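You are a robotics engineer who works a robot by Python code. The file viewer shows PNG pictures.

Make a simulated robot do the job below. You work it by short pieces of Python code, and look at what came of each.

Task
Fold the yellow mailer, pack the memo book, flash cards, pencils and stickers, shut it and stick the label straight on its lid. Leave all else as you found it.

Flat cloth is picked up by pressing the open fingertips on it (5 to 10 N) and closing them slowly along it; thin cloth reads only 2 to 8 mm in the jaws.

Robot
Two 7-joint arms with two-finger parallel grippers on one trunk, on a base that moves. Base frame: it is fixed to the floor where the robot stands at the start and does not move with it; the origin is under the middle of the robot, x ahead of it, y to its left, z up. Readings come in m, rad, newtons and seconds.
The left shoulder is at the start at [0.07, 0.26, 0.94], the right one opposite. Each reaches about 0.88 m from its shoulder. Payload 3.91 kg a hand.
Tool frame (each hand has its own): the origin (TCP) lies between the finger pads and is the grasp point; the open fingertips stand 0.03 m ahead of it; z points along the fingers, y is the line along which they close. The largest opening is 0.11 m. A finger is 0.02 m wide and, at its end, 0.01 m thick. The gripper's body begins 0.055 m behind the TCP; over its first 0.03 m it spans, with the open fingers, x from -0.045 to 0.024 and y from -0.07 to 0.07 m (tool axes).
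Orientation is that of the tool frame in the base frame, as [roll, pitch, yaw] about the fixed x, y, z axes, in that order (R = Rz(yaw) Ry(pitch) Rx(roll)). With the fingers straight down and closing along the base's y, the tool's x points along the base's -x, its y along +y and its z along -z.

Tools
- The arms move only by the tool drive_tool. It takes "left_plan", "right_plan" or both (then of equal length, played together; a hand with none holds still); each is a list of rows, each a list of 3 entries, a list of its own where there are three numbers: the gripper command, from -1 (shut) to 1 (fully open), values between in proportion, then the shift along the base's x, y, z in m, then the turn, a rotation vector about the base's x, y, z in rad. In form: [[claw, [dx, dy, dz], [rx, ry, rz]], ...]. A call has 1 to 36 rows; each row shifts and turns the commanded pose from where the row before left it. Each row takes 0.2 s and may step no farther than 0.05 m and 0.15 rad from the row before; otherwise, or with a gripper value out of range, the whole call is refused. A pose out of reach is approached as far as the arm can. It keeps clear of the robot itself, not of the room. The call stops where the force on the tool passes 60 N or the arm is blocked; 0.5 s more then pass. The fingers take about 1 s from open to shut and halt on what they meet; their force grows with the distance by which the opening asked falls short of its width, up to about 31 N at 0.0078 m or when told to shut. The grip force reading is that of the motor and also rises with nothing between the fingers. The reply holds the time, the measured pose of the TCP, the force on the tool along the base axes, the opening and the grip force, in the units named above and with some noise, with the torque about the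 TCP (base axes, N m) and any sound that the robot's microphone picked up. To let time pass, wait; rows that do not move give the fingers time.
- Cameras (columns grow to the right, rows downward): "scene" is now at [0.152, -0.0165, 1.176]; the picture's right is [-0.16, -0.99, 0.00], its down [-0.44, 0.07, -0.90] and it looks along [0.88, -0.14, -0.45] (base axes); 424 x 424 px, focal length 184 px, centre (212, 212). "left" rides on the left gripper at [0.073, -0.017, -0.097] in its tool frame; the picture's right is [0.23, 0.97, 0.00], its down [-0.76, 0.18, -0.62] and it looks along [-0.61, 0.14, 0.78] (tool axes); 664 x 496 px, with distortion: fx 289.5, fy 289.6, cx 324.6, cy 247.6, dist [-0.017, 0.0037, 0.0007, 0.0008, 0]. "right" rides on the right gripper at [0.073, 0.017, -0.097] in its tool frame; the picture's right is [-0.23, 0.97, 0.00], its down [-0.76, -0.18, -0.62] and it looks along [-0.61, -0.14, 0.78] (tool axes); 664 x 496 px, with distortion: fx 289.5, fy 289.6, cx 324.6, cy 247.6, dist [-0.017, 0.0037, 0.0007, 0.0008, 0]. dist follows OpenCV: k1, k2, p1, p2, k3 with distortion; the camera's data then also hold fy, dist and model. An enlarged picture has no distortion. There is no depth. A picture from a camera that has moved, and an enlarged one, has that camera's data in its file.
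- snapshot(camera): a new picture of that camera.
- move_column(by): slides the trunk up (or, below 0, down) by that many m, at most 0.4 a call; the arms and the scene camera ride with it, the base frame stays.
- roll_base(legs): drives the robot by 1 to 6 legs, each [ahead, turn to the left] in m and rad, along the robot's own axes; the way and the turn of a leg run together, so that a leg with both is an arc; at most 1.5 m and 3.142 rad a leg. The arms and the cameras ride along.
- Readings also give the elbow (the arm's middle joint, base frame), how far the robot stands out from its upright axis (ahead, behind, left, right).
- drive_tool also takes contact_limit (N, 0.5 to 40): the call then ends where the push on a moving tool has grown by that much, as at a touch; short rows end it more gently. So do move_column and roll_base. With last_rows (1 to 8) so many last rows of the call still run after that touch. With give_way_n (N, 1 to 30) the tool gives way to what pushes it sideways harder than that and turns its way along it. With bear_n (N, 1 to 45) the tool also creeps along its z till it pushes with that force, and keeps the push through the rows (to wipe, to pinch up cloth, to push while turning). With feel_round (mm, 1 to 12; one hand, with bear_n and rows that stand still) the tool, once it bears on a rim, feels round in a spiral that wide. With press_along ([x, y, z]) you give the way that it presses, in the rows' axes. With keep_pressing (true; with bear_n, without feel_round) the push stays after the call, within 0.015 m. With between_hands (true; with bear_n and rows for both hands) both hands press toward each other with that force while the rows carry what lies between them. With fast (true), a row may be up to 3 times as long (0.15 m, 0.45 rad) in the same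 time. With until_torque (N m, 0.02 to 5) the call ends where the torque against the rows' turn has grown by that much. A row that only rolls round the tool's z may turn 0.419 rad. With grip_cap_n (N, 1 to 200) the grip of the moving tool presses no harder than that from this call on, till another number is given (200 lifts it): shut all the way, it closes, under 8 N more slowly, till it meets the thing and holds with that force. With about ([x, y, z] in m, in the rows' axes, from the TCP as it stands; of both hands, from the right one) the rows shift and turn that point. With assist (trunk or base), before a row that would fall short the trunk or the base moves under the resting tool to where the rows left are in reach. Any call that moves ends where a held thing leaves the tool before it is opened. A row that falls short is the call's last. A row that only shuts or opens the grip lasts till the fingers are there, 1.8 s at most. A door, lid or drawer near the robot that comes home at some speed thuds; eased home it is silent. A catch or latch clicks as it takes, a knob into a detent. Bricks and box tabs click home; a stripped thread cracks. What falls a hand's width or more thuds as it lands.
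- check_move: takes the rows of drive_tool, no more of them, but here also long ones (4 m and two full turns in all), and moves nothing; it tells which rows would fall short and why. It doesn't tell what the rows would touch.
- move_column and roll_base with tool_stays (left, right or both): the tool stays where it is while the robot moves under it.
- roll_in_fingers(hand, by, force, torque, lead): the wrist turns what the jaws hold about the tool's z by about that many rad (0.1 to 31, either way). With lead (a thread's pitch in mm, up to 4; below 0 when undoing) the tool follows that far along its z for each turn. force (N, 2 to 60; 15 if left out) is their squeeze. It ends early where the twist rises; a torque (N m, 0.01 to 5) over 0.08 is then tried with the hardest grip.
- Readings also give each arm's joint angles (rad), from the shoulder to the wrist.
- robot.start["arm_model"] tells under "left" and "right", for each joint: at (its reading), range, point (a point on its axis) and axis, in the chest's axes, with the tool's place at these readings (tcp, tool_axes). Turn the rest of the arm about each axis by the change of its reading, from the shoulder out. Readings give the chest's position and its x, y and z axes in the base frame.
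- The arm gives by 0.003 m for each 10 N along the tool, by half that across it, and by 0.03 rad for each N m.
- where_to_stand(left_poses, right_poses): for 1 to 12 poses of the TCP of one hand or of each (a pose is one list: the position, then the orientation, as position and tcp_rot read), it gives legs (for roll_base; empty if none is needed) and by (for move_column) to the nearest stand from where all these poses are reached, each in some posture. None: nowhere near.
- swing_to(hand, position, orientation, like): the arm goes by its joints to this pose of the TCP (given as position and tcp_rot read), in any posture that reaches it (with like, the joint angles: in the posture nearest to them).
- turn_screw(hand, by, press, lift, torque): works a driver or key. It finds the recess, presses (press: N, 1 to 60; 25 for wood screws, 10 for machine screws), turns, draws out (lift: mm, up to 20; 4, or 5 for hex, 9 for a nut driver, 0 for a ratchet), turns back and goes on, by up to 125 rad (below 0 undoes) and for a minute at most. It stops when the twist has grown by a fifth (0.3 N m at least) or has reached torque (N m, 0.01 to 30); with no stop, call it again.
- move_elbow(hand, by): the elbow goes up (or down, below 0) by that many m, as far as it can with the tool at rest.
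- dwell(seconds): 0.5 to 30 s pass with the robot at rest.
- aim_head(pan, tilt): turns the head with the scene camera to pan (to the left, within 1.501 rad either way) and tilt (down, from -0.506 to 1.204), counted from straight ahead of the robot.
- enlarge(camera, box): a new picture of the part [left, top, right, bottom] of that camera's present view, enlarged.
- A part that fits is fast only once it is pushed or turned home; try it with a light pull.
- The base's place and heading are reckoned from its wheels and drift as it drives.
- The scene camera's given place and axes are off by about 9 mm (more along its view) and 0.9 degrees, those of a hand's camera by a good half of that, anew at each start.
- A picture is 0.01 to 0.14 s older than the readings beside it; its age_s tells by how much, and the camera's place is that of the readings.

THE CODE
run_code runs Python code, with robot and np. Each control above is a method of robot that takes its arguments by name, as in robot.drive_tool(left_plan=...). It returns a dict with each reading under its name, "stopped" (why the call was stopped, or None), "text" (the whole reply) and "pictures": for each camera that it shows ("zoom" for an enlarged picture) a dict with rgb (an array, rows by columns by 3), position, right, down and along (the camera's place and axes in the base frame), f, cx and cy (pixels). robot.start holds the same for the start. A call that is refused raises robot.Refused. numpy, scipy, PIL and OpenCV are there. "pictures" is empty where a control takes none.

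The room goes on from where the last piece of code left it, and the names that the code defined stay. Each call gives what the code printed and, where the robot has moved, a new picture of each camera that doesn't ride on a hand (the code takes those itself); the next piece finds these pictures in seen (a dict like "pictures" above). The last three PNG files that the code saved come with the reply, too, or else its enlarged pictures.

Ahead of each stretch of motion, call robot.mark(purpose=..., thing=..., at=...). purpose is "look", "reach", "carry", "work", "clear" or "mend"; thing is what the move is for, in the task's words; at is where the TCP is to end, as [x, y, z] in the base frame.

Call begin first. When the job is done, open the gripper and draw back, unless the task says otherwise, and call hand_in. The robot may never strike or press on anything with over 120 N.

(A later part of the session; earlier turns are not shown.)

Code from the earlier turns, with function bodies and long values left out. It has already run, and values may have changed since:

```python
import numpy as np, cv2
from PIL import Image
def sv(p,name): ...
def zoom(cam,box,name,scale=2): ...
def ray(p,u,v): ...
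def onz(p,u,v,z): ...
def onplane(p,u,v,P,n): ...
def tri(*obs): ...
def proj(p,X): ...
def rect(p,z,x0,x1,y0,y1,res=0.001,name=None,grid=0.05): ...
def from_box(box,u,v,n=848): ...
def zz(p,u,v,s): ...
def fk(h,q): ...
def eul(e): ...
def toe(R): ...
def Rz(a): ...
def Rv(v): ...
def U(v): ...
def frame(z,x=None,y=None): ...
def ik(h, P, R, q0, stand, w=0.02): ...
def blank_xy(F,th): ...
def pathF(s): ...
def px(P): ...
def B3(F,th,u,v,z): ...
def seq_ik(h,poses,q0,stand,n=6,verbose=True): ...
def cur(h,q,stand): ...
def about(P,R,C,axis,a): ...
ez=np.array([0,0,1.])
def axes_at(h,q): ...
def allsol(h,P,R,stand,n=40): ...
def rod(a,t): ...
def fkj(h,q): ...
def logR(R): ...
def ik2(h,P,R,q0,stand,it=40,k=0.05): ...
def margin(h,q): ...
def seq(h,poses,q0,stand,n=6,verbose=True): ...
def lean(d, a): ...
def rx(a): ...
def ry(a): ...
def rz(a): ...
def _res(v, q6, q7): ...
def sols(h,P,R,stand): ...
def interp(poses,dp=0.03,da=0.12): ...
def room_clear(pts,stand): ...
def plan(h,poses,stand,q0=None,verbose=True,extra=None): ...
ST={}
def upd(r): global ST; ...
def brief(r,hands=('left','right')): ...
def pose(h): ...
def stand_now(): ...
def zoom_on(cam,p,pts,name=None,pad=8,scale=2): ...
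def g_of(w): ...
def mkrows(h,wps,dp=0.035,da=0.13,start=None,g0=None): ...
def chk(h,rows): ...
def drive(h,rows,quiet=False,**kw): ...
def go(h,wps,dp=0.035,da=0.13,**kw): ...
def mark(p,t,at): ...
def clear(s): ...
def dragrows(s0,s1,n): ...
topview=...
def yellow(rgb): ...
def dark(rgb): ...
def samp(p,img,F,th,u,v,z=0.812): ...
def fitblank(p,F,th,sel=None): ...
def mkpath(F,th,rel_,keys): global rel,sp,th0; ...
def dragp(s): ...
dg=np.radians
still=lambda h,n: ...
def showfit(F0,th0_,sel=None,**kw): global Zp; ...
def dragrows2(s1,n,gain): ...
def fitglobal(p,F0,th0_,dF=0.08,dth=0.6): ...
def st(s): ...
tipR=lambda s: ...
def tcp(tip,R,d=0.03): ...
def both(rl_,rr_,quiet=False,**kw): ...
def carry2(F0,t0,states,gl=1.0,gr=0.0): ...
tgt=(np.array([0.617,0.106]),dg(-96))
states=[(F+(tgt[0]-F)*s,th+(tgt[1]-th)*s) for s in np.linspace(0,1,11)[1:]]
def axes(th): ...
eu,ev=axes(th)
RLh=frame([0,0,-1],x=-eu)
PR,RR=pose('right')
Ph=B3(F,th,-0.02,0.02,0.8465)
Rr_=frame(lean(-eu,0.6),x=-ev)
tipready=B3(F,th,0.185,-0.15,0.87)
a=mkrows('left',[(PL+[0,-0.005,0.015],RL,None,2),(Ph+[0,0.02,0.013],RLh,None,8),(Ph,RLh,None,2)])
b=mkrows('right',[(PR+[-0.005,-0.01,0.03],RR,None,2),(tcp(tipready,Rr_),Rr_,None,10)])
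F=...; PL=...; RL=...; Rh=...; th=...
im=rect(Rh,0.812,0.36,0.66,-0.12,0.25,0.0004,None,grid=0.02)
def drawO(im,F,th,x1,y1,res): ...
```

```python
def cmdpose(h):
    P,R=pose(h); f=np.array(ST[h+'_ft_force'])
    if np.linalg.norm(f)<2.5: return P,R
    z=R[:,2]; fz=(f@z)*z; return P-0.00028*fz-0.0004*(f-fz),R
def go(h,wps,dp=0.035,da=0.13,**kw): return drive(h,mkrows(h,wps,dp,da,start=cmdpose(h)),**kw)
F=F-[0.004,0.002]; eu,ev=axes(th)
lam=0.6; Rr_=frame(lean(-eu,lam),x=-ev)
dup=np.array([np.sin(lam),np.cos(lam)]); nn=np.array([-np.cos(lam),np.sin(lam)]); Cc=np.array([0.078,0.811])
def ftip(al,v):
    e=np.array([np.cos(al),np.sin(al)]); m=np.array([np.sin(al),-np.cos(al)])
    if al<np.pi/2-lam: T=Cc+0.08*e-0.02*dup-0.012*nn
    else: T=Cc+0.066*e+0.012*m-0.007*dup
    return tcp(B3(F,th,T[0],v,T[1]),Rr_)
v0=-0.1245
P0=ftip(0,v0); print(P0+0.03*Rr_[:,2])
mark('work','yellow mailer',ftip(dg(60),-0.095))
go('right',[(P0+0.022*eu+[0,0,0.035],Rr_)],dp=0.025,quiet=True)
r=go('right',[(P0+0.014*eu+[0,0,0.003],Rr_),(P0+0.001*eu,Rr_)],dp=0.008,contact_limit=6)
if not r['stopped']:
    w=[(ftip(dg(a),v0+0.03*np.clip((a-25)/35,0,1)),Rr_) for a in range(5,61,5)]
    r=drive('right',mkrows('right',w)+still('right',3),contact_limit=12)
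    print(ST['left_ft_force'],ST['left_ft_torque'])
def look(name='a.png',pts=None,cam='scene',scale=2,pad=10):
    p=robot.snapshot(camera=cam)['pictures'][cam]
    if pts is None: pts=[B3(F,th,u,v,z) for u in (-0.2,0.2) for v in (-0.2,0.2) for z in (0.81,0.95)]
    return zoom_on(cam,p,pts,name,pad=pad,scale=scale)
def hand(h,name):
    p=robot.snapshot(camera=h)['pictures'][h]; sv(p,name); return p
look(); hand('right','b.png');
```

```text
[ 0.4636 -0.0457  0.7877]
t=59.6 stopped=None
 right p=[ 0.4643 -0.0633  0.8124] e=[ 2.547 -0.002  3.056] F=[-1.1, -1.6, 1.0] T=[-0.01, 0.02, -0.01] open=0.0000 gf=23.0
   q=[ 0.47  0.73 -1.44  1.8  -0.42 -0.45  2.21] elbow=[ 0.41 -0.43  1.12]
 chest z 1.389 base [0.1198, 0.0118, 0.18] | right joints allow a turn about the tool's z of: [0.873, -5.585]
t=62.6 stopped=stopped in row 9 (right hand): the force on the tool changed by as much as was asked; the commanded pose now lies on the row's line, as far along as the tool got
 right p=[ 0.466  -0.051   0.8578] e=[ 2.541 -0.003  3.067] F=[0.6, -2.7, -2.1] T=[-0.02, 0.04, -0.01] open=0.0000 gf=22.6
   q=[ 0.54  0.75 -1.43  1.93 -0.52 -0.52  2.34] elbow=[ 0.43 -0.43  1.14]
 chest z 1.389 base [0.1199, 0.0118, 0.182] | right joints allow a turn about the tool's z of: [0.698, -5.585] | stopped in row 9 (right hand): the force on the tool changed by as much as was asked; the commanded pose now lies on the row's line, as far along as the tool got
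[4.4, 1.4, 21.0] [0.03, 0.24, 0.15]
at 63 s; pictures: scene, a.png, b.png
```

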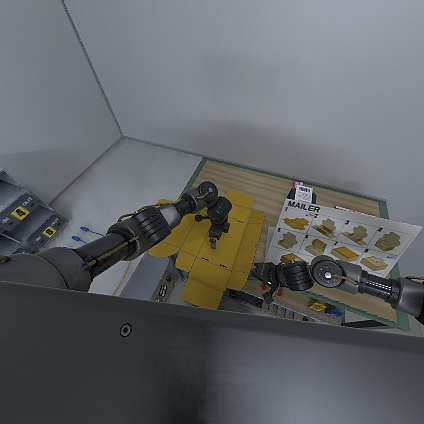

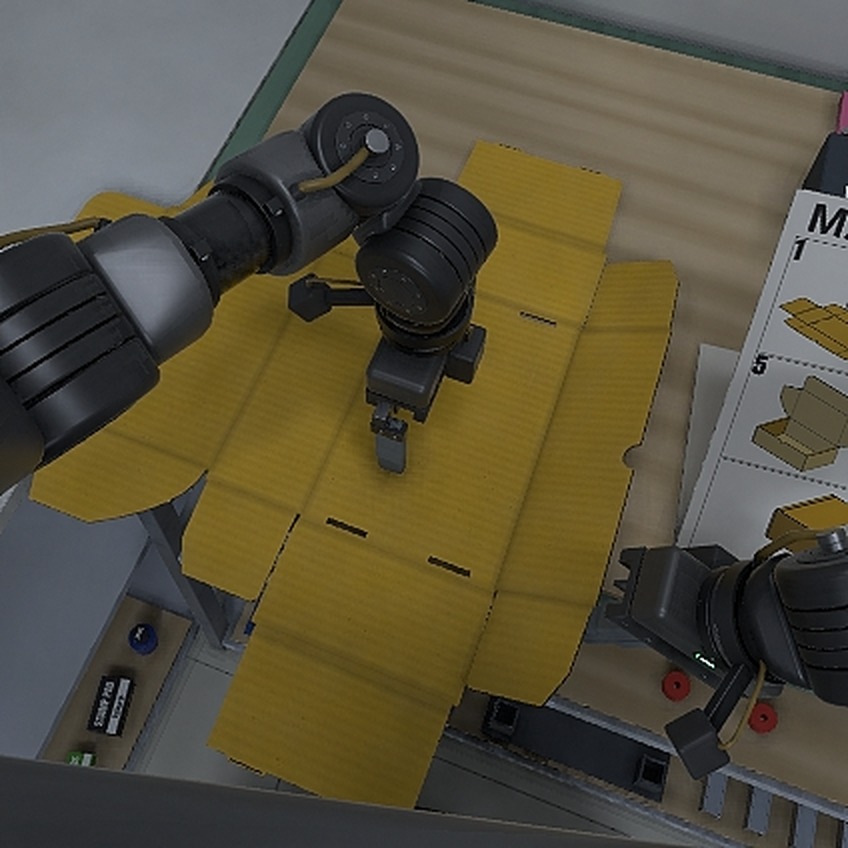

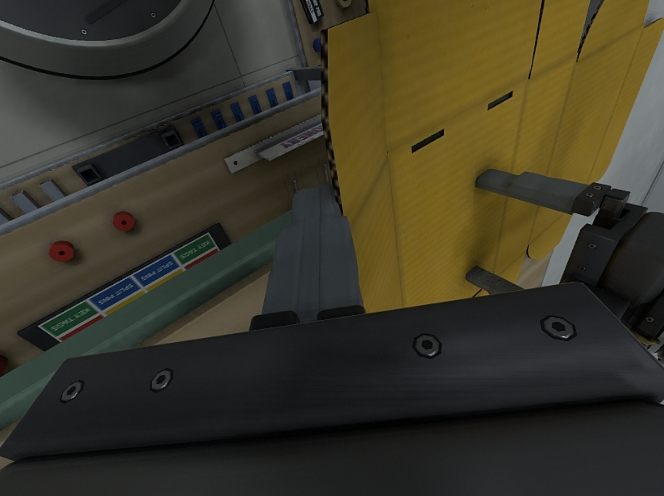

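```python
HW,HL,HH=0.079,0.119,0.080
ANG=dict(f=0,b=0,lid=0,tuck=0,efn=0,eff=0,ebn=0,ebf=0,sn=0,sf=0,tn=0,tf=0,dn=0,df=0)  # n: v<0, f: v>0
def hinge(P,C,ax,a): return (np.array(P,float)-C)@Rv(np.array(ax,float)*np.radians(a)).T+C
def panels(A):
    o={}
    Z=lambda L: np.array([[u,v,0] for u,v in L],float)
    o['floor']=Z([(HW,HL),(HW,-HL),(-HW,-HL),(-HW,HL)])
    fw=lambda P: hinge(P,np.array([HW,0,0]),[0,-1,0],A['f']); bw=lambda P: hinge(P,np.array([-HW,0,0]),[0,1,0],A['b'])
    ld=lambda P: bw(hinge(P,np.array([-HW-0.081,0,0]),[0,1,0],A['lid']))
    o['f']=fw(Z([(HW,HL),(HW+HH,HL),(HW+HH,-HL),(HW,-HL)])); o['b']=bw(Z([(-HW,HL),(-HW-.081,HL),(-HW-.081,-HL),(-HW,-HL)]))
    o['lid']=ld(Z([(-.16,.111),(-.313,.111),(-.313,-.111),(-.16,-.111)]))
    o['tuck']=ld(hinge(Z([(-.313,.107),(-.37,.107),(-.388,.09),(-.388,-.09),(-.37,-.107),(-.313,-.107)]),np.array([-.313,0,0]),[0,1,0],A['tuck']))
    for k,s in (('n',-1),('f',1)):
        E=np.array([(HW+.002,HL),(HW+.002,.191),(HW+.062,.191),(HW+.079,.17),(HW+.079,HL)])*[1,s]
        o['ef'+k]=fw(hinge(Z(E),np.array([0,s*HL,0]),[s,0,0],A['ef'+k])); o['eb'+k]=bw(hinge(Z(E*[-1,1]),np.array([0,s*HL,0]),[s,0,0],A['eb'+k]))
        sw=lambda P: hinge(P,np.array([0,s*HL,0]),[s,0,0],A['s'+k])
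        o['s'+k]=sw(Z(np.array([(HW,HL),(HW,.2),(-HW,.2),(-HW,HL)])*[1,s]))
        t=A['t'+k]; I=Z(np.array([(.076,.208),(.073,.288),(-.073,.288),(-.076,.208)])*[1,s])
        o['t'+k]=sw(hinge(hinge(I,np.array([0,s*.208,0]),[s,0,0],t/2),np.array([0,s*.2,0]),[s,0,0],t/2))
        D=np.array([(-.163,.111),(-.172,.14),(-.2,.168),(-.235,.186),(-.283,.186),(-.305,.111)])*[1,s]
        o['d'+k]=ld(hinge(Z(D),np.array([0,s*.111,0]),[s,0,0],A['d'+k]))
    return o
def world(P,F_=None,th_=None,z=0.8115):
    F_=F if F_ is None else F_; th_=th if th_ is None else th_
    return np.array(P)@Rz(th_).T+[F_[0],F_[1],z]
def fix(p,d): q=dict(p); q['position']=np.array(p['position'])+d; return q
SB=np.array([-0.004,-0.002,0])
def overlay(p,name,A=None,scale=2,keys=None,**ch):
    A=dict(ANG if A is None else A); A.update(ch)
    im=cv2.resize(p['rgb'],None,fx=scale,fy=scale,interpolation=cv2.INTER_CUBIC)
    for k,P in panels(A).items():
        if keys and k not in keys: continue
        W=world(P); W=np.concatenate([np.linspace(W[i],W[(i+1)%len(W)],6) for i in range(len(W))])
        if (((W-p['position'])@p['along'])<0.02).any(): continue
        uv=(proj(p,W)+0.5)*scale-0.5; cv2.polylines(im,[np.round(uv*8).astype(np.int32)],True,(0,60,255),1,cv2.LINE_AA,3)
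    Image.fromarray(im).save(name)
Zs=fix(look(None),SB); Rh=robot.snapshot(camera='right')['pictures']['right']
overlay(Zs,'a.png',f=40); overlay(Rh,'b.png',f=40,scale=1.5)
```

```text
at 63 s; pictures: a.png, b.png
```

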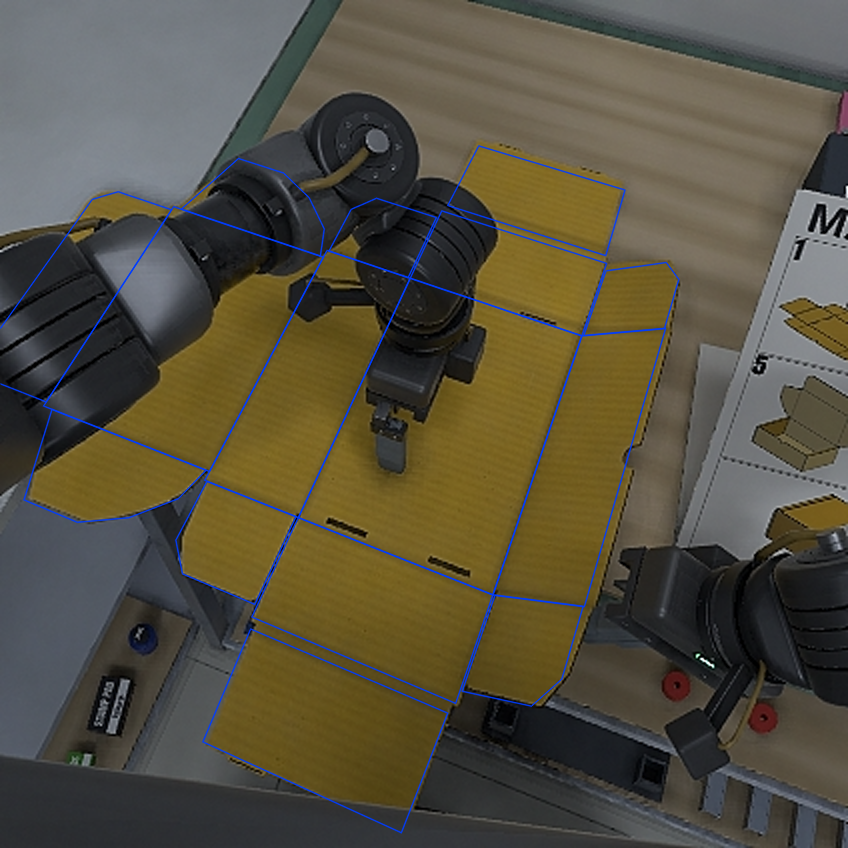

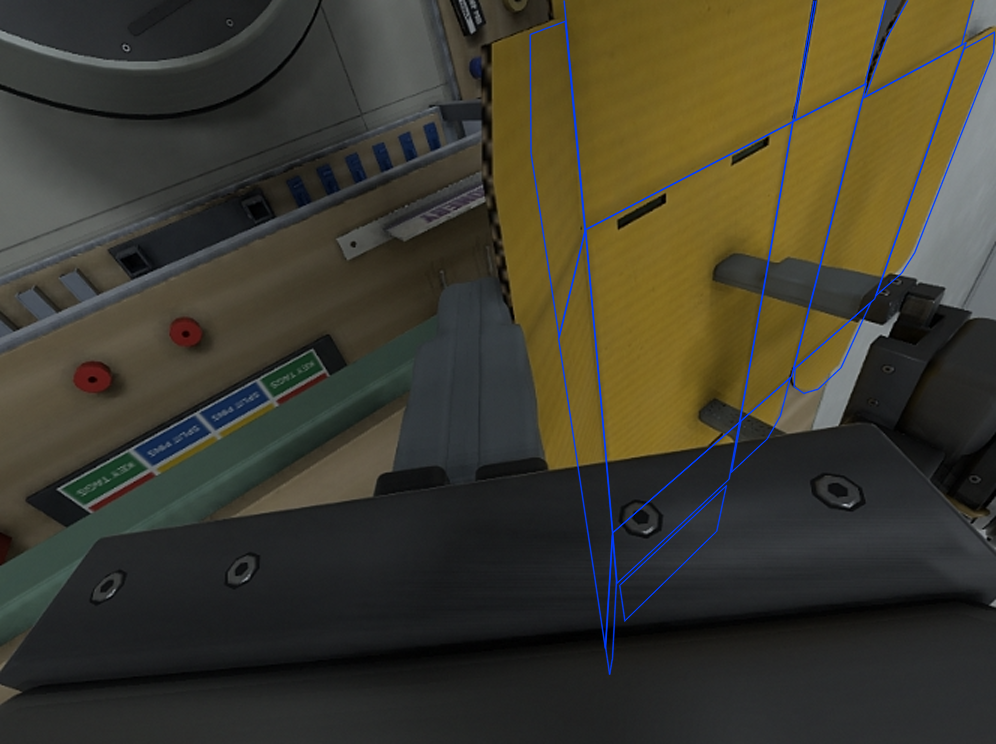

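```python
def vv_(a): return -0.121+0.014*np.clip((a-65)/25,0,1)
def ftip(al,v):
    e=np.array([np.cos(al),np.sin(al)]); m=np.array([np.sin(al),-np.cos(al)])
    T1=np.array([0.079,0.811])+0.08*e-0.018*dup-0.0105*nn; T2=np.array([0.079,0.811])+0.066*e+0.0115*m-0.007*dup
    s=np.clip((al-dg(48))/dg(14),0,1); T=T1*(1-s)+T2*s
    return tcp(B3(F,th,T[0],v,T[1]),Rr_)
mark('work','yellow mailer',ftip(dg(108),vv_(108)))
r=drive('right',mkrows('right',[(ftip(dg(a),vv_(a)),Rr_) for a in range(40,76,5)],start=cmdpose('right'))+still('right',3),contact_limit=15)
if not r['stopped']:
    r=drive('right',mkrows('right',[(ftip(dg(a),vv_(a)),Rr_) for a in (80,85,90,95,100,104,108)],start=cmdpose('right'))+still('right',3),contact_limit=15)
Zs=fix(look(None),SB); Rh=robot.snapshot(camera='right')['pictures']['right']
overlay(Zs,'a.png',f=108); overlay(Rh,'b.png',f=108,scale=1.5)
```

```text
t=65.6 stopped=None
 right p=[ 0.4712 -0.0124  0.8895] e=[ 2.549 -0.015  3.07 ] F=[-10.9, -3.0, -2.2] T=[-0.12, 0.19, 0.22] open=0.0000 gf=22.7
   q=[ 0.62  0.66 -1.41  1.98 -0.67 -0.6   2.51] elbow=[ 0.46 -0.4   1.14]
 chest z 1.389 base [0.1197, 0.0118, 0.18] | right joints allow a turn about the tool's z of: [0.524, -5.76]
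t=68.0 stopped=None
 right p=[0.4874 0.0248 0.8951] e=[2.538 0.012 3.045] F=[-2.2, -4.7, -1.5] T=[-0.14, 0.01, 0.1] open=0.0000 gf=22.8
   q=[ 0.66  0.56 -1.41  1.93 -0.69 -0.64  2.56] elbow=[ 0.47 -0.37  1.13]
 chest z 1.389 base [0.1198, 0.0118, 0.18] | right joints allow a turn about the tool's z of: [0.524, -5.934]
at 68 s; pictures: scene, a.png, b.png
```

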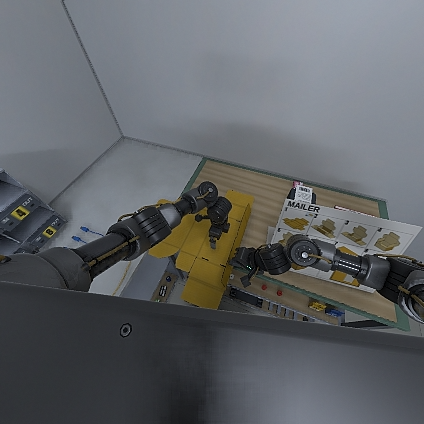

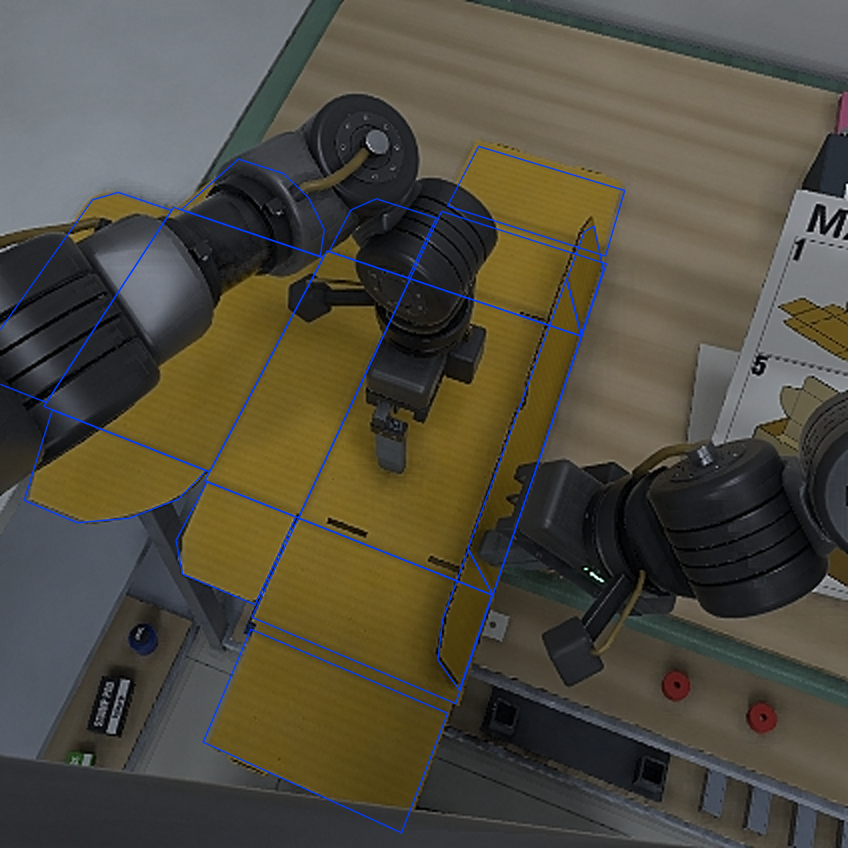

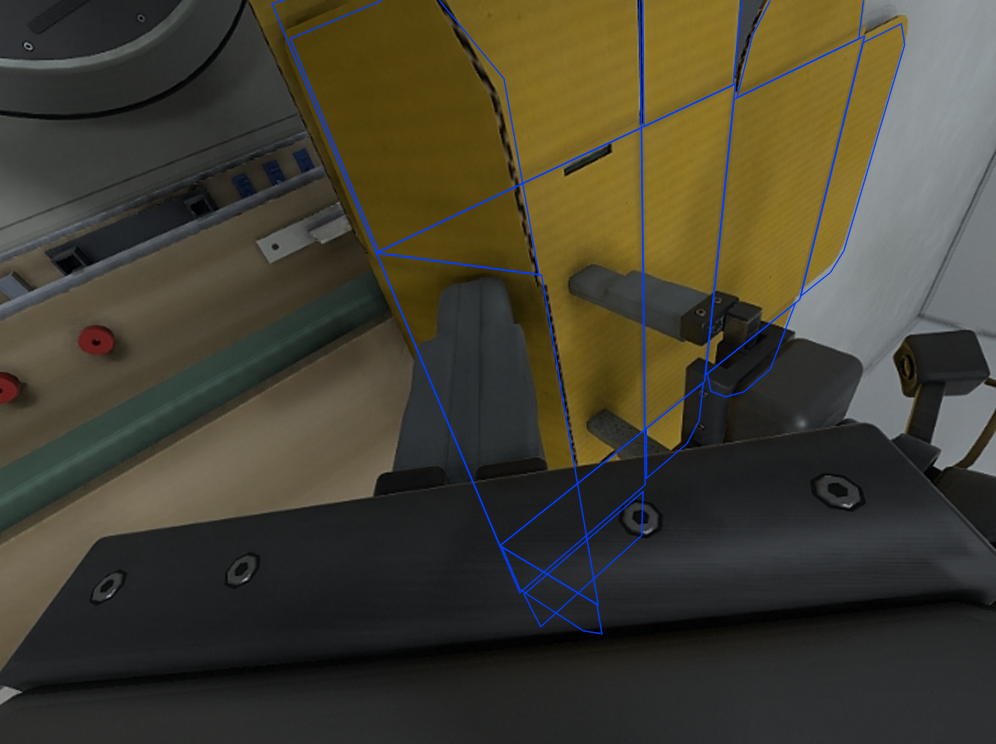

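```python
mark('work','yellow mailer',ftip(dg(70),-0.105))
r=drive('right',mkrows('right',[(ftip(dg(a),-0.105),Rr_) for a in (100,90,80,70)],start=cmdpose('right'))+still('right',3))
Zs=fix(look(None),SB); Rh=robot.snapshot(camera='right')['pictures']['right']
overlay(Zs,'a.png',f=75); overlay(Rh,'b.png',f=75,scale=1.5)
```

```text
t=69.7 stopped=None
 right p=[ 0.4846 -0.0157  0.8892] e=[2.535 0.    3.056] F=[-0.6, -1.2, 0.3] T=[0.01, 0.02, -0.01] open=0.0000 gf=22.8
   q=[ 0.62  0.67 -1.4   1.96 -0.65 -0.57  2.48] elbow=[ 0.46 -0.41  1.14]
 chest z 1.389 base [0.1198, 0.0118, 0.18] | right joints allow a turn about the tool's z of: [0.524, -5.76]
at 70 s; pictures: scene, a.png, b.png
```

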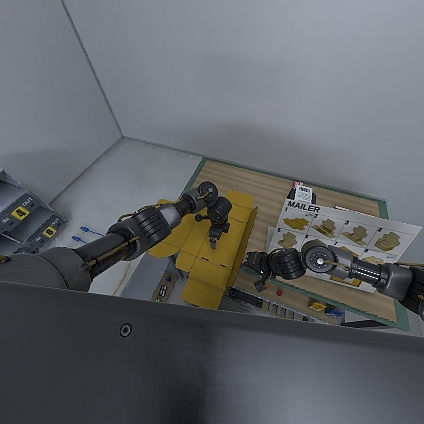

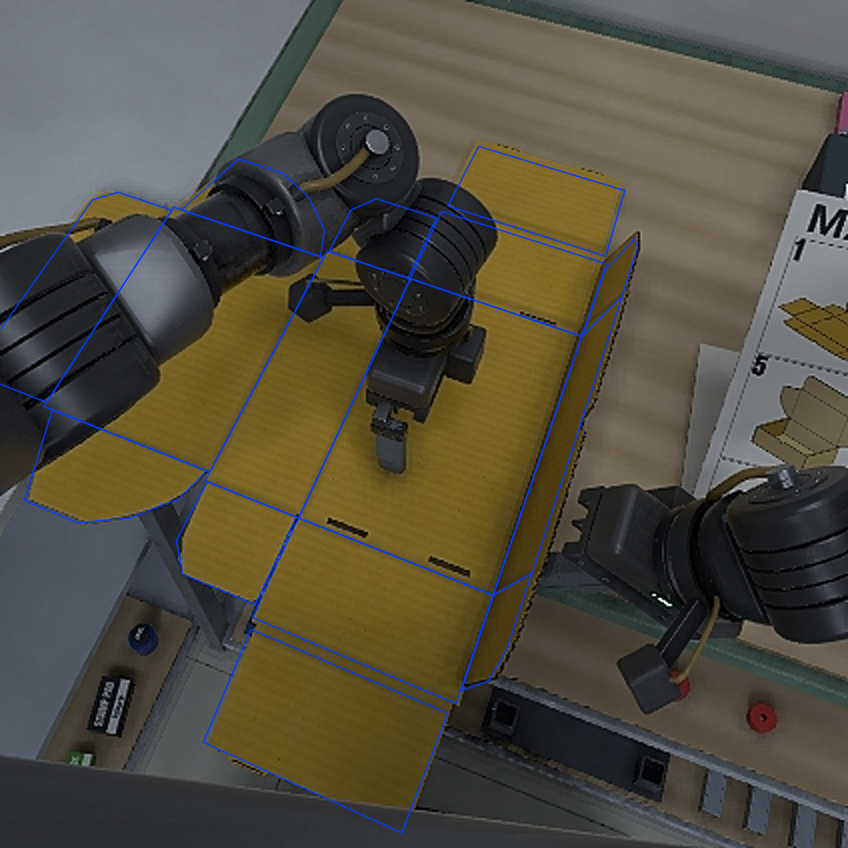

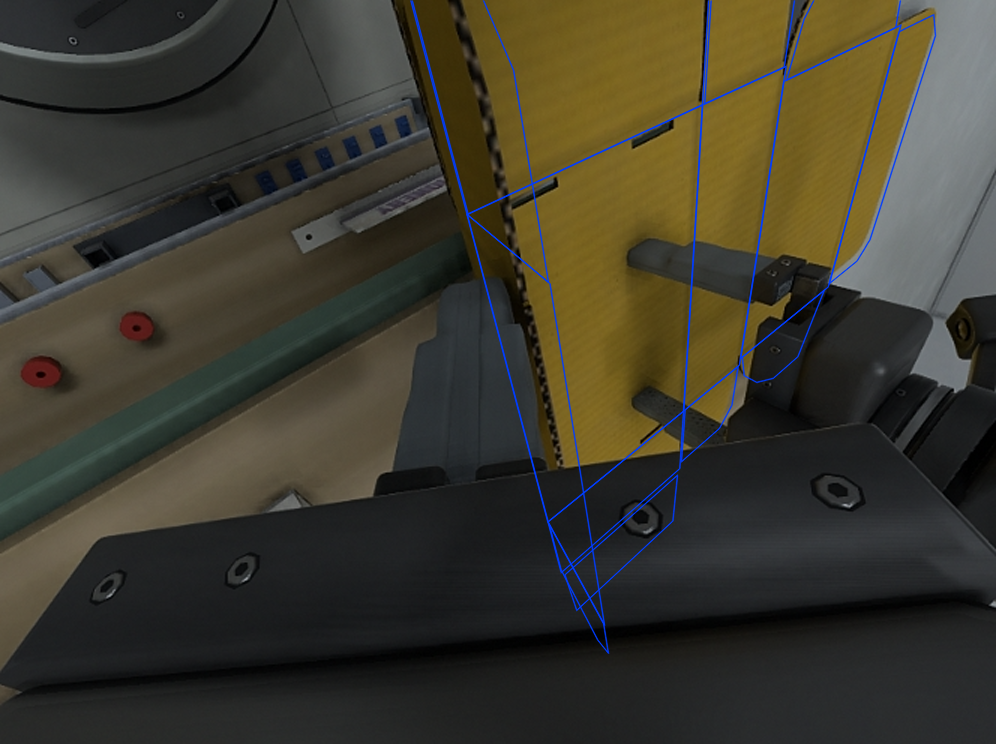

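```python
r=robot.dwell(seconds=1.0); print('rest force',r['right_ft_force'],r['right_ft_torque'])
mark('work','yellow mailer',ftip(dg(135),-0.105))
r=drive('right',mkrows('right',[(ftip(dg(a),-0.105),Rr_) for a in (78,86,94,102,110,117,123,129,135)],start=cmdpose('right'))+still('right',4),contact_limit=15)
Zs=fix(look(None),SB); overlay(Zs,'a.png',f=135)
if not r['stopped']:
    r=drive('right',mkrows('right',[(ftip(dg(a),-0.105),Rr_) for a in (125,113,101,90,80)],start=cmdpose('right'))+still('right',4))
Zs=fix(look(None),SB); Rh=robot.snapshot(camera='right')['pictures']['right']
overlay(Zs,'b.png',f=90); overlay(Rh,'c.png',f=90,scale=1.5)
```

```text
rest force [-1.1, -1.3, -0.3] [-0.01, 0.02, 0.01]
t=74.6 stopped=None
 right p=[0.4937 0.0552 0.8845] e=[2.548 0.007 3.055] F=[-0.2, -4.0, -0.6] T=[-0.09, 0.02, 0.02] open=0.0000 gf=22.6
   q=[ 0.67  0.48 -1.42  1.84 -0.7  -0.63  2.55] elbow=[ 0.48 -0.34  1.12]
 chest z 1.387 base [0.1198, 0.0118, 0.18] | right joints allow a turn about the tool's z of: [0.524, -5.934]
t=77.3 stopped=None
 right p=[ 0.4858 -0.0066  0.8912] e=[ 2.54  -0.004  3.066] F=[-1.2, -0.4, 0.5] T=[0.03, -0.01, 0.0] open=0.0000 gf=22.8
   q=[ 0.64  0.65 -1.41  1.95 -0.68 -0.58  2.51] elbow=[ 0.46 -0.4   1.14]
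 chest z 1.389 base [0.1198, 0.0118, 0.18] | right joints allow a turn about the tool's z of: [0.524, -5.76]
at 77 s; pictures: scene, a.png, b.png, c.png
```

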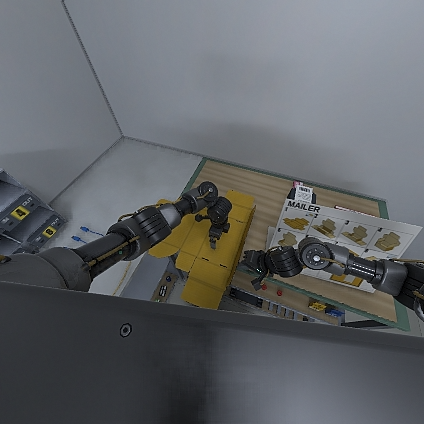

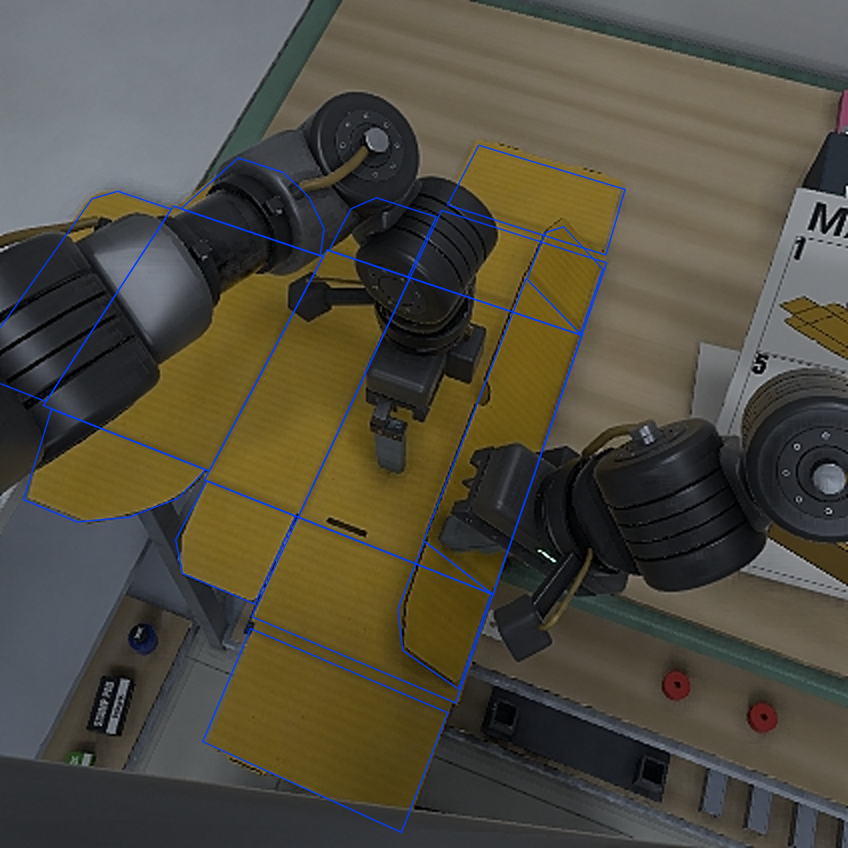

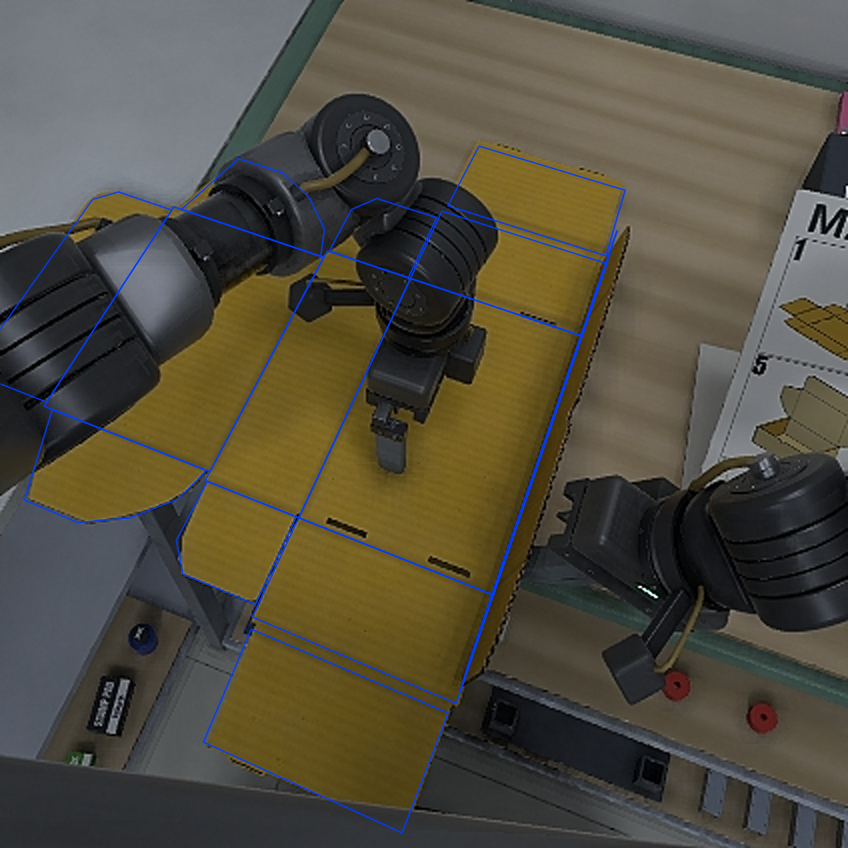

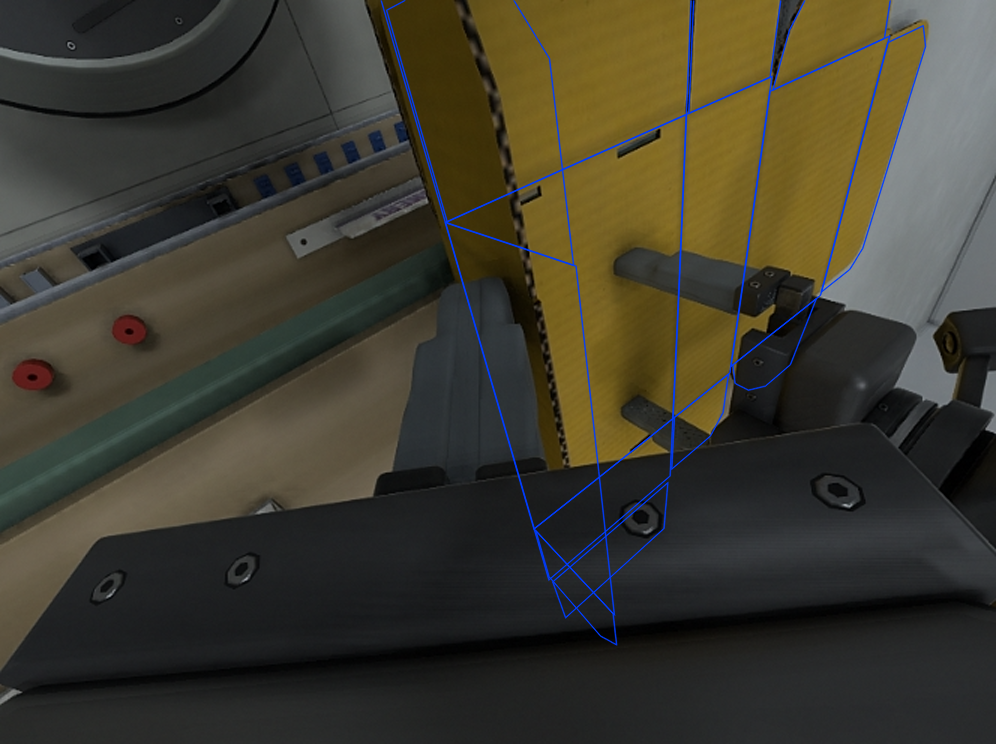

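```python
mark('work','yellow mailer',ftip(dg(157),-0.107))
r=drive('right',mkrows('right',[(ftip(dg(a),-0.106),Rr_) for a in (90,102,114,125,135,143,150,157)],start=cmdpose('right'))+still('right',4),contact_limit=15)
Zs=fix(look(None),SB); overlay(Zs,'a.png',f=157)
if not r['stopped']:
    mark('clear','yellow mailer',ftip(dg(70),-0.106))
    r=drive('right',mkrows('right',[(ftip(dg(a),-0.106),Rr_) for a in (145,130,115,100,85,70)],start=cmdpose('right'))+still('right',3))
Zs=fix(look(None),SB); Rh=robot.snapshot(camera='right')['pictures']['right']
overlay(Zs,'b.png',f=90); overlay(Rh,'c.png',f=90,scale=1.5)
```

```text
t=81.6 stopped=stopped in row 8 (right hand): the force on the tool changed by as much as was asked; the commanded pose now lies on the row's line, as far along as the tool got
 right p=[0.4914 0.0637 0.877 ] e=[ 2.544 -0.004  3.055] F=[-2.1, -5.9, 1.8] T=[-0.08, 0.04, 0.04] open=0.0000 gf=23.2
   q=[ 0.66  0.45 -1.41  1.8  -0.69 -0.62  2.53] elbow=[ 0.48 -0.33  1.11]
 chest z 1.389 base [0.1198, 0.0118, 0.182] | right joints allow a turn about the tool's z of: [1.047, -6.109] | stopped in row 8 (right hand): the force on the tool changed by as much as was asked; the commanded pose now lies on the row's line, as far along as the tool got
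at 82 s; pictures: scene, a.png, b.png, c.png
```

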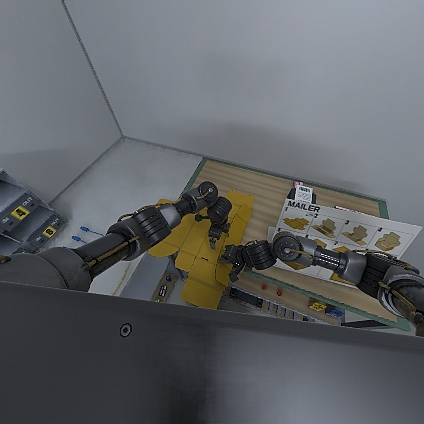

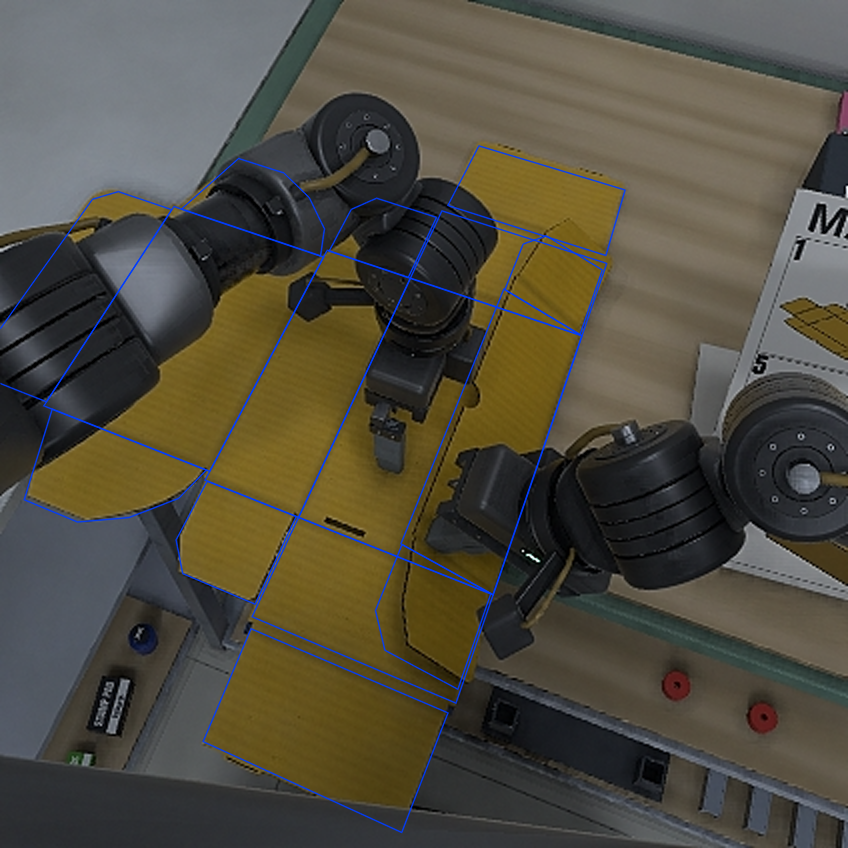

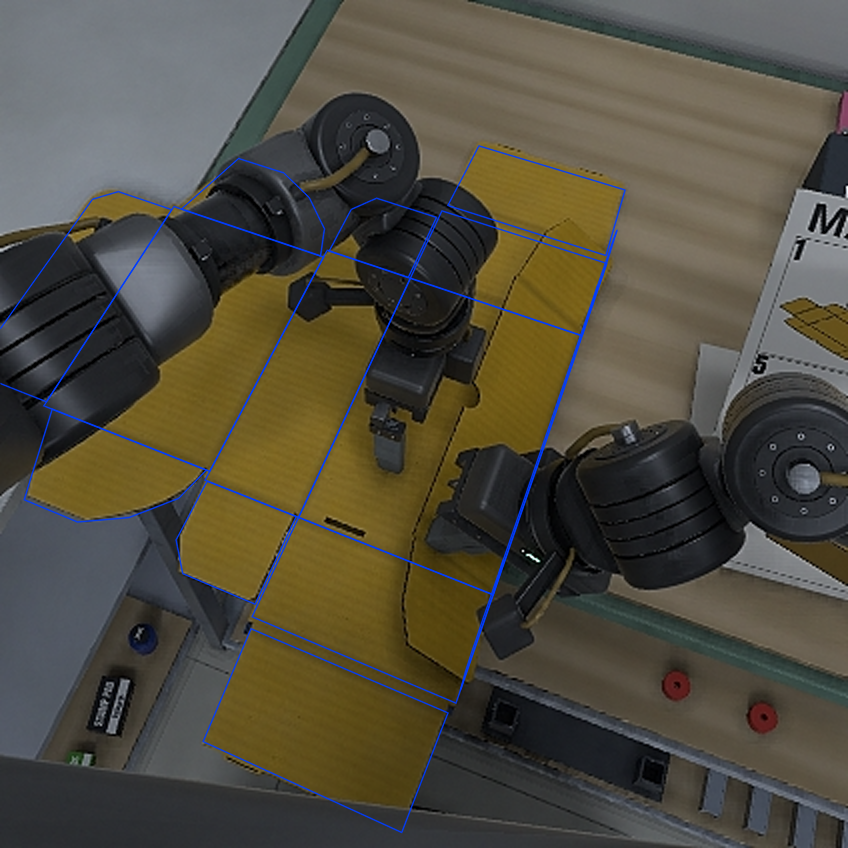

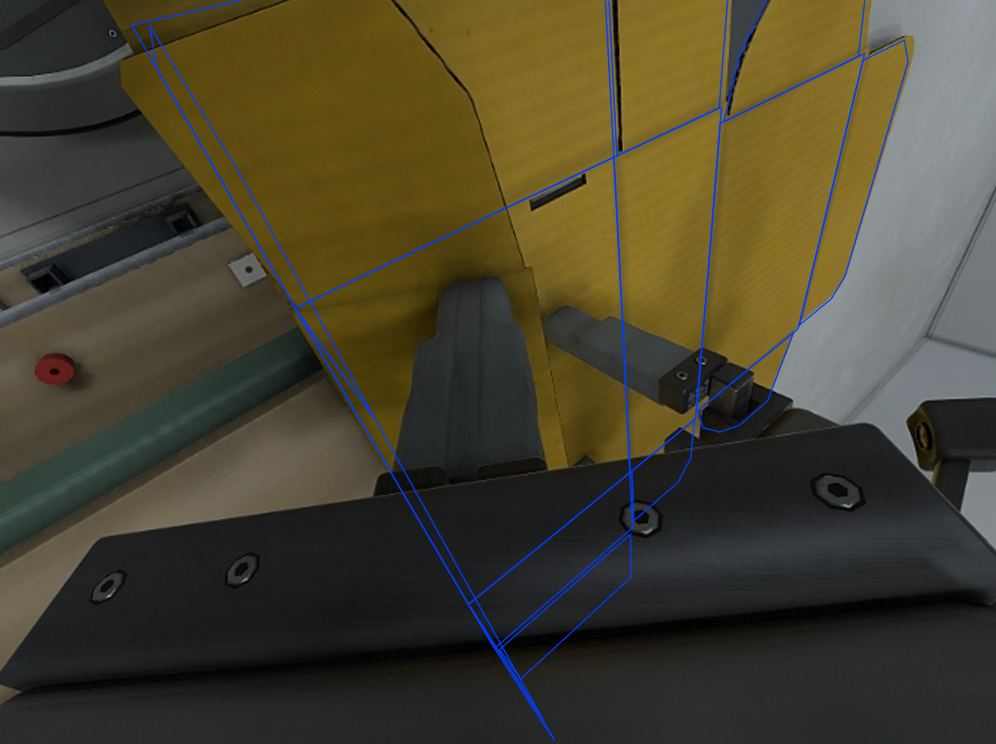

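```python
mark('clear','yellow mailer',ftip(dg(68),-0.106))
r=drive('right',mkrows('right',[(ftip(dg(a),-0.106),Rr_) for a in (135,120,104,88,74)]+[(ftip(dg(74),-0.106)+0.012*eu+[0,0,0.02],Rr_)],start=cmdpose('right')))
Zs=fix(look(None),SB); Rh=robot.snapshot(camera='right')['pictures']['right']
overlay(Zs,'a.png',f=83); overlay(Rh,'b.png',f=83,scale=1.5)
def bpose(al,vt=-0.113):
    e=-np.cos(al)*eu+np.sin(al)*ez; m=-np.sin(al)*eu-np.cos(al)*ez
    tau=np.interp(np.degrees(al),[0,20,70,135],[0,0,24,35]); tau=dg(tau)
    z=np.cos(tau)*ev-np.sin(tau)*m; R=frame(z,x=-eu)
    Bc=B3(F,th,-0.079,vt-0.007,0.811)+0.064*e+0.0115*m
    return Bc+0.007*z-0.03*z,R
RRh=frame(lean(-eu,0.6),x=eu); tipH=B3(F,th,-0.003,-0.02,0.8175)
Pb0,Rb0=bpose(0)
PL,RL=pose('left')
Lw=[(PL,RL),(PL+[-0.03,0.02,0.06],RL),(np.array([0.47,0.22,0.91]),frame(lean(ev,0.7),x=-eu)),(Pb0-0.092*ev+[0,0,0.04],frame(lean(ev,1.4),x=-eu)),(Pb0-0.09*ev-[0,0,0.004],Rb0),(Pb0,Rb0)]+[bpose(dg(a)) for a in (30,60,90,115,138)]
plan('left',Lw,stand_now(),q0=np.array(ST['left_joint angles']))
PR,RR=pose('right')
Rw=[(PR,RR),(tcp(tipH,RRh,0.14),RRh),(tcp(tipH,RRh),RRh)]
plan('right',Rw,stand_now(),q0=np.array(ST['right_joint angles']));
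```

```text
t=83.2 stopped=None
 right p=[ 0.4823 -0.0239  0.9079] e=[2.531 0.002 3.056] F=[0.3, 0.4, -0.2] T=[0.02, 0.0, -0.05] open=0.0000 gf=23.0
   q=[ 0.64  0.71 -1.39  2.03 -0.69 -0.59  2.54] elbow=[ 0.46 -0.42  1.14]
 chest z 1.389 base [0.1198, 0.0118, 0.18] | right joints allow a turn about the tool's z of: [0.524, -5.76]
left 0 m 0.19 q [ 0.69 -0.08 -0.68  0.85 -1.27 -1.2   0.01] elbow [0.4  0.27 1.11] wrist [0.61 0.13 1.03]
left 1 m 0.10 q [ 0.33 -0.3  -0.03  1.4  -1.01 -1.9  -0.72] elbow [0.3  0.19 1.06] wrist [0.58 0.15 1.09]
left 2 m 0.40 q [-0.12  0.39 -0.83  2.11  0.57 -1.1  -1.49] elbow [0.1  0.39 1.03] wrist [0.35 0.23 1.06]
left 3 m 0.49 q [-0.26  0.53 -1.15  1.55  0.97  0.21 -1.1 ] elbow [0.04 0.43 1.06] wrist [0.19 0.28 0.87]
left 4 m 0.56 q [-0.3   0.3  -0.86  1.14  0.86  0.67 -1.  ] elbow [0.04 0.35 1.03] wrist [0.19 0.28 0.8 ]
left 5 m 0.65 q [-0.15  0.25 -0.84  1.1   0.74  0.58 -1.05] elbow [0.09 0.34 1.02] wrist [0.28 0.27 0.8 ]
left 6 m 0.69 q [-0.15  0.31 -0.89  1.2   0.77  0.58 -1.05] elbow [0.09 0.36 1.02] wrist [0.28 0.28 0.82]
left 7 m 0.79 q [-0.08  0.42 -0.99  1.24  0.68  0.71 -1.05] elbow [0.1  0.4  1.03] wrist [0.3  0.31 0.83]
left 8 m 0.68 q [ 0.03  0.6  -1.19  1.5   0.55  0.44 -1.05] elbow [0.13 0.47 1.06] wrist [0.31 0.31 0.88]
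left 9 m 0.80 q [-0.    0.62 -1.11  1.71  0.33  0.09 -1.05] elbow [0.12 0.48 1.07] wrist [0.31 0.29 0.92]
left 10 m 0.68 q [-0.11  0.51 -0.92  1.83  0.18 -0.27 -1.1 ] elbow [0.09 0.44 1.05] wrist [0.32 0.24 0.95]
min margin 0.06 cost 1268.5
right 0 m 0.45 q [ 0.69  0.71 -1.46  2.03 -0.64 -0.58  2.55] elbow [ 0.47 -0.42  1.15] wrist [ 0.47 -0.13  1.06]
right 1 m 0.57 q [ 1.1   0.55 -1.77  1.81 -0.57 -0.35  1.21] elbow [ 0.56 -0.35  1.23] wrist [ 0.57 -0.08  1.09]
right 2 m 0.33 q [ 1.07  0.28 -2.02  1.44 -0.31 -0.23  1.2 ] elbow [ 0.56 -0.25  1.2 ] wrist [ 0.57 -0.02  1.  ]
min margin 0.33 cost 0.5
at 83 s; pictures: scene, a.png, b.png
```

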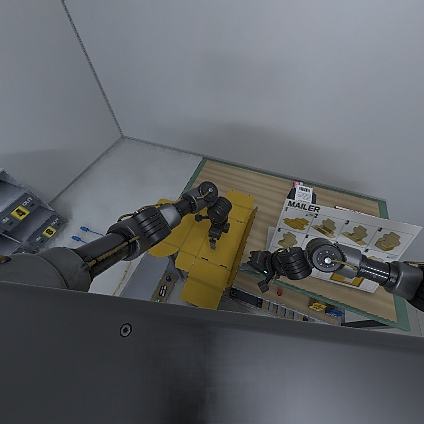

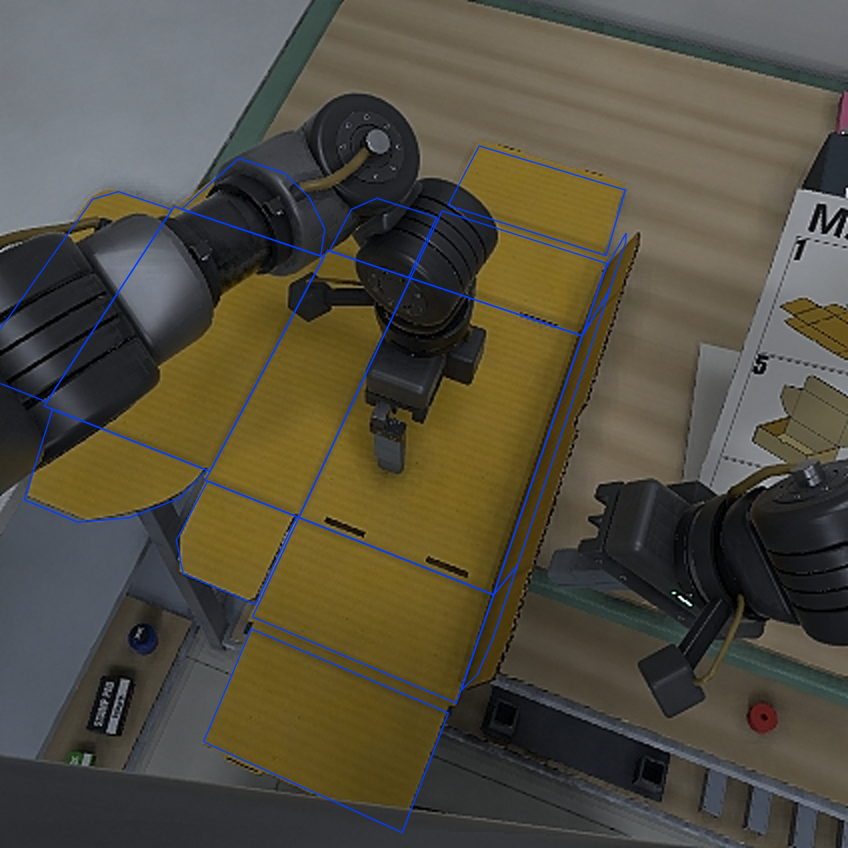

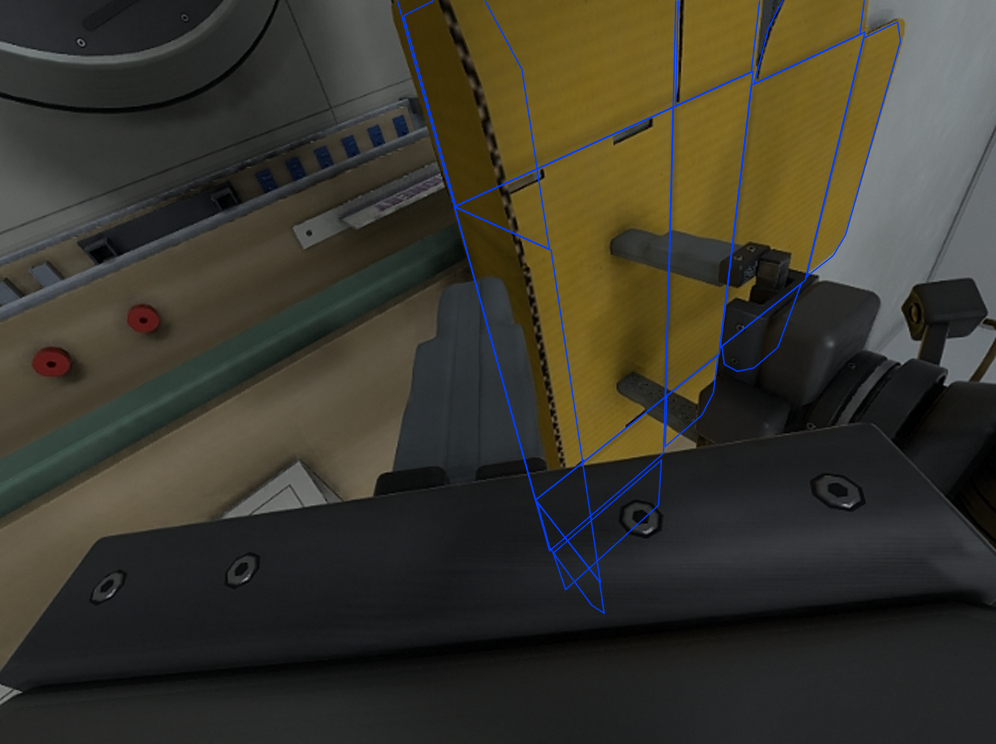

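```python
ANG['f']=72
PL,RL=cmdpose('left')
Lw=[(PL+[0,0.0,0.025],RL,None,2),(np.array([0.53,0.20,0.90]),frame(lean(ev,0.45),x=-eu),-0.2),(np.array([0.43,0.25,0.89]),frame(lean(ev,1.0),x=-eu),-1),(Pb0-0.095*ev+[0,0,0.04],frame(lean(ev,1.4),x=-eu)),(Pb0-0.095*ev-[0,0,0.006],Rb0,None,3)]
a=mkrows('left',Lw,start=(PL,RL),da=0.11)
PR,RR=cmdpose('right')
b=still('right',6)+mkrows('right',[(tcp(tipH,RRh,0.15),RRh,g_of(0.08),13)],start=(PR,RR))
print(len(a),len(b)); both(a,b,check=True)
chk('left',a+mkrows('left',[(Pb0,Rb0)]+[bpose(dg(a)) for a in (30,60,90,115,138)],start=(Lw[-1][0],Rb0),dp=0.05,da=0.15,g0=-1))
```

```text
19 19
check both 19 every row is in reach
check left 30 : every row is in reach
at 83 s; pictures: scene
```

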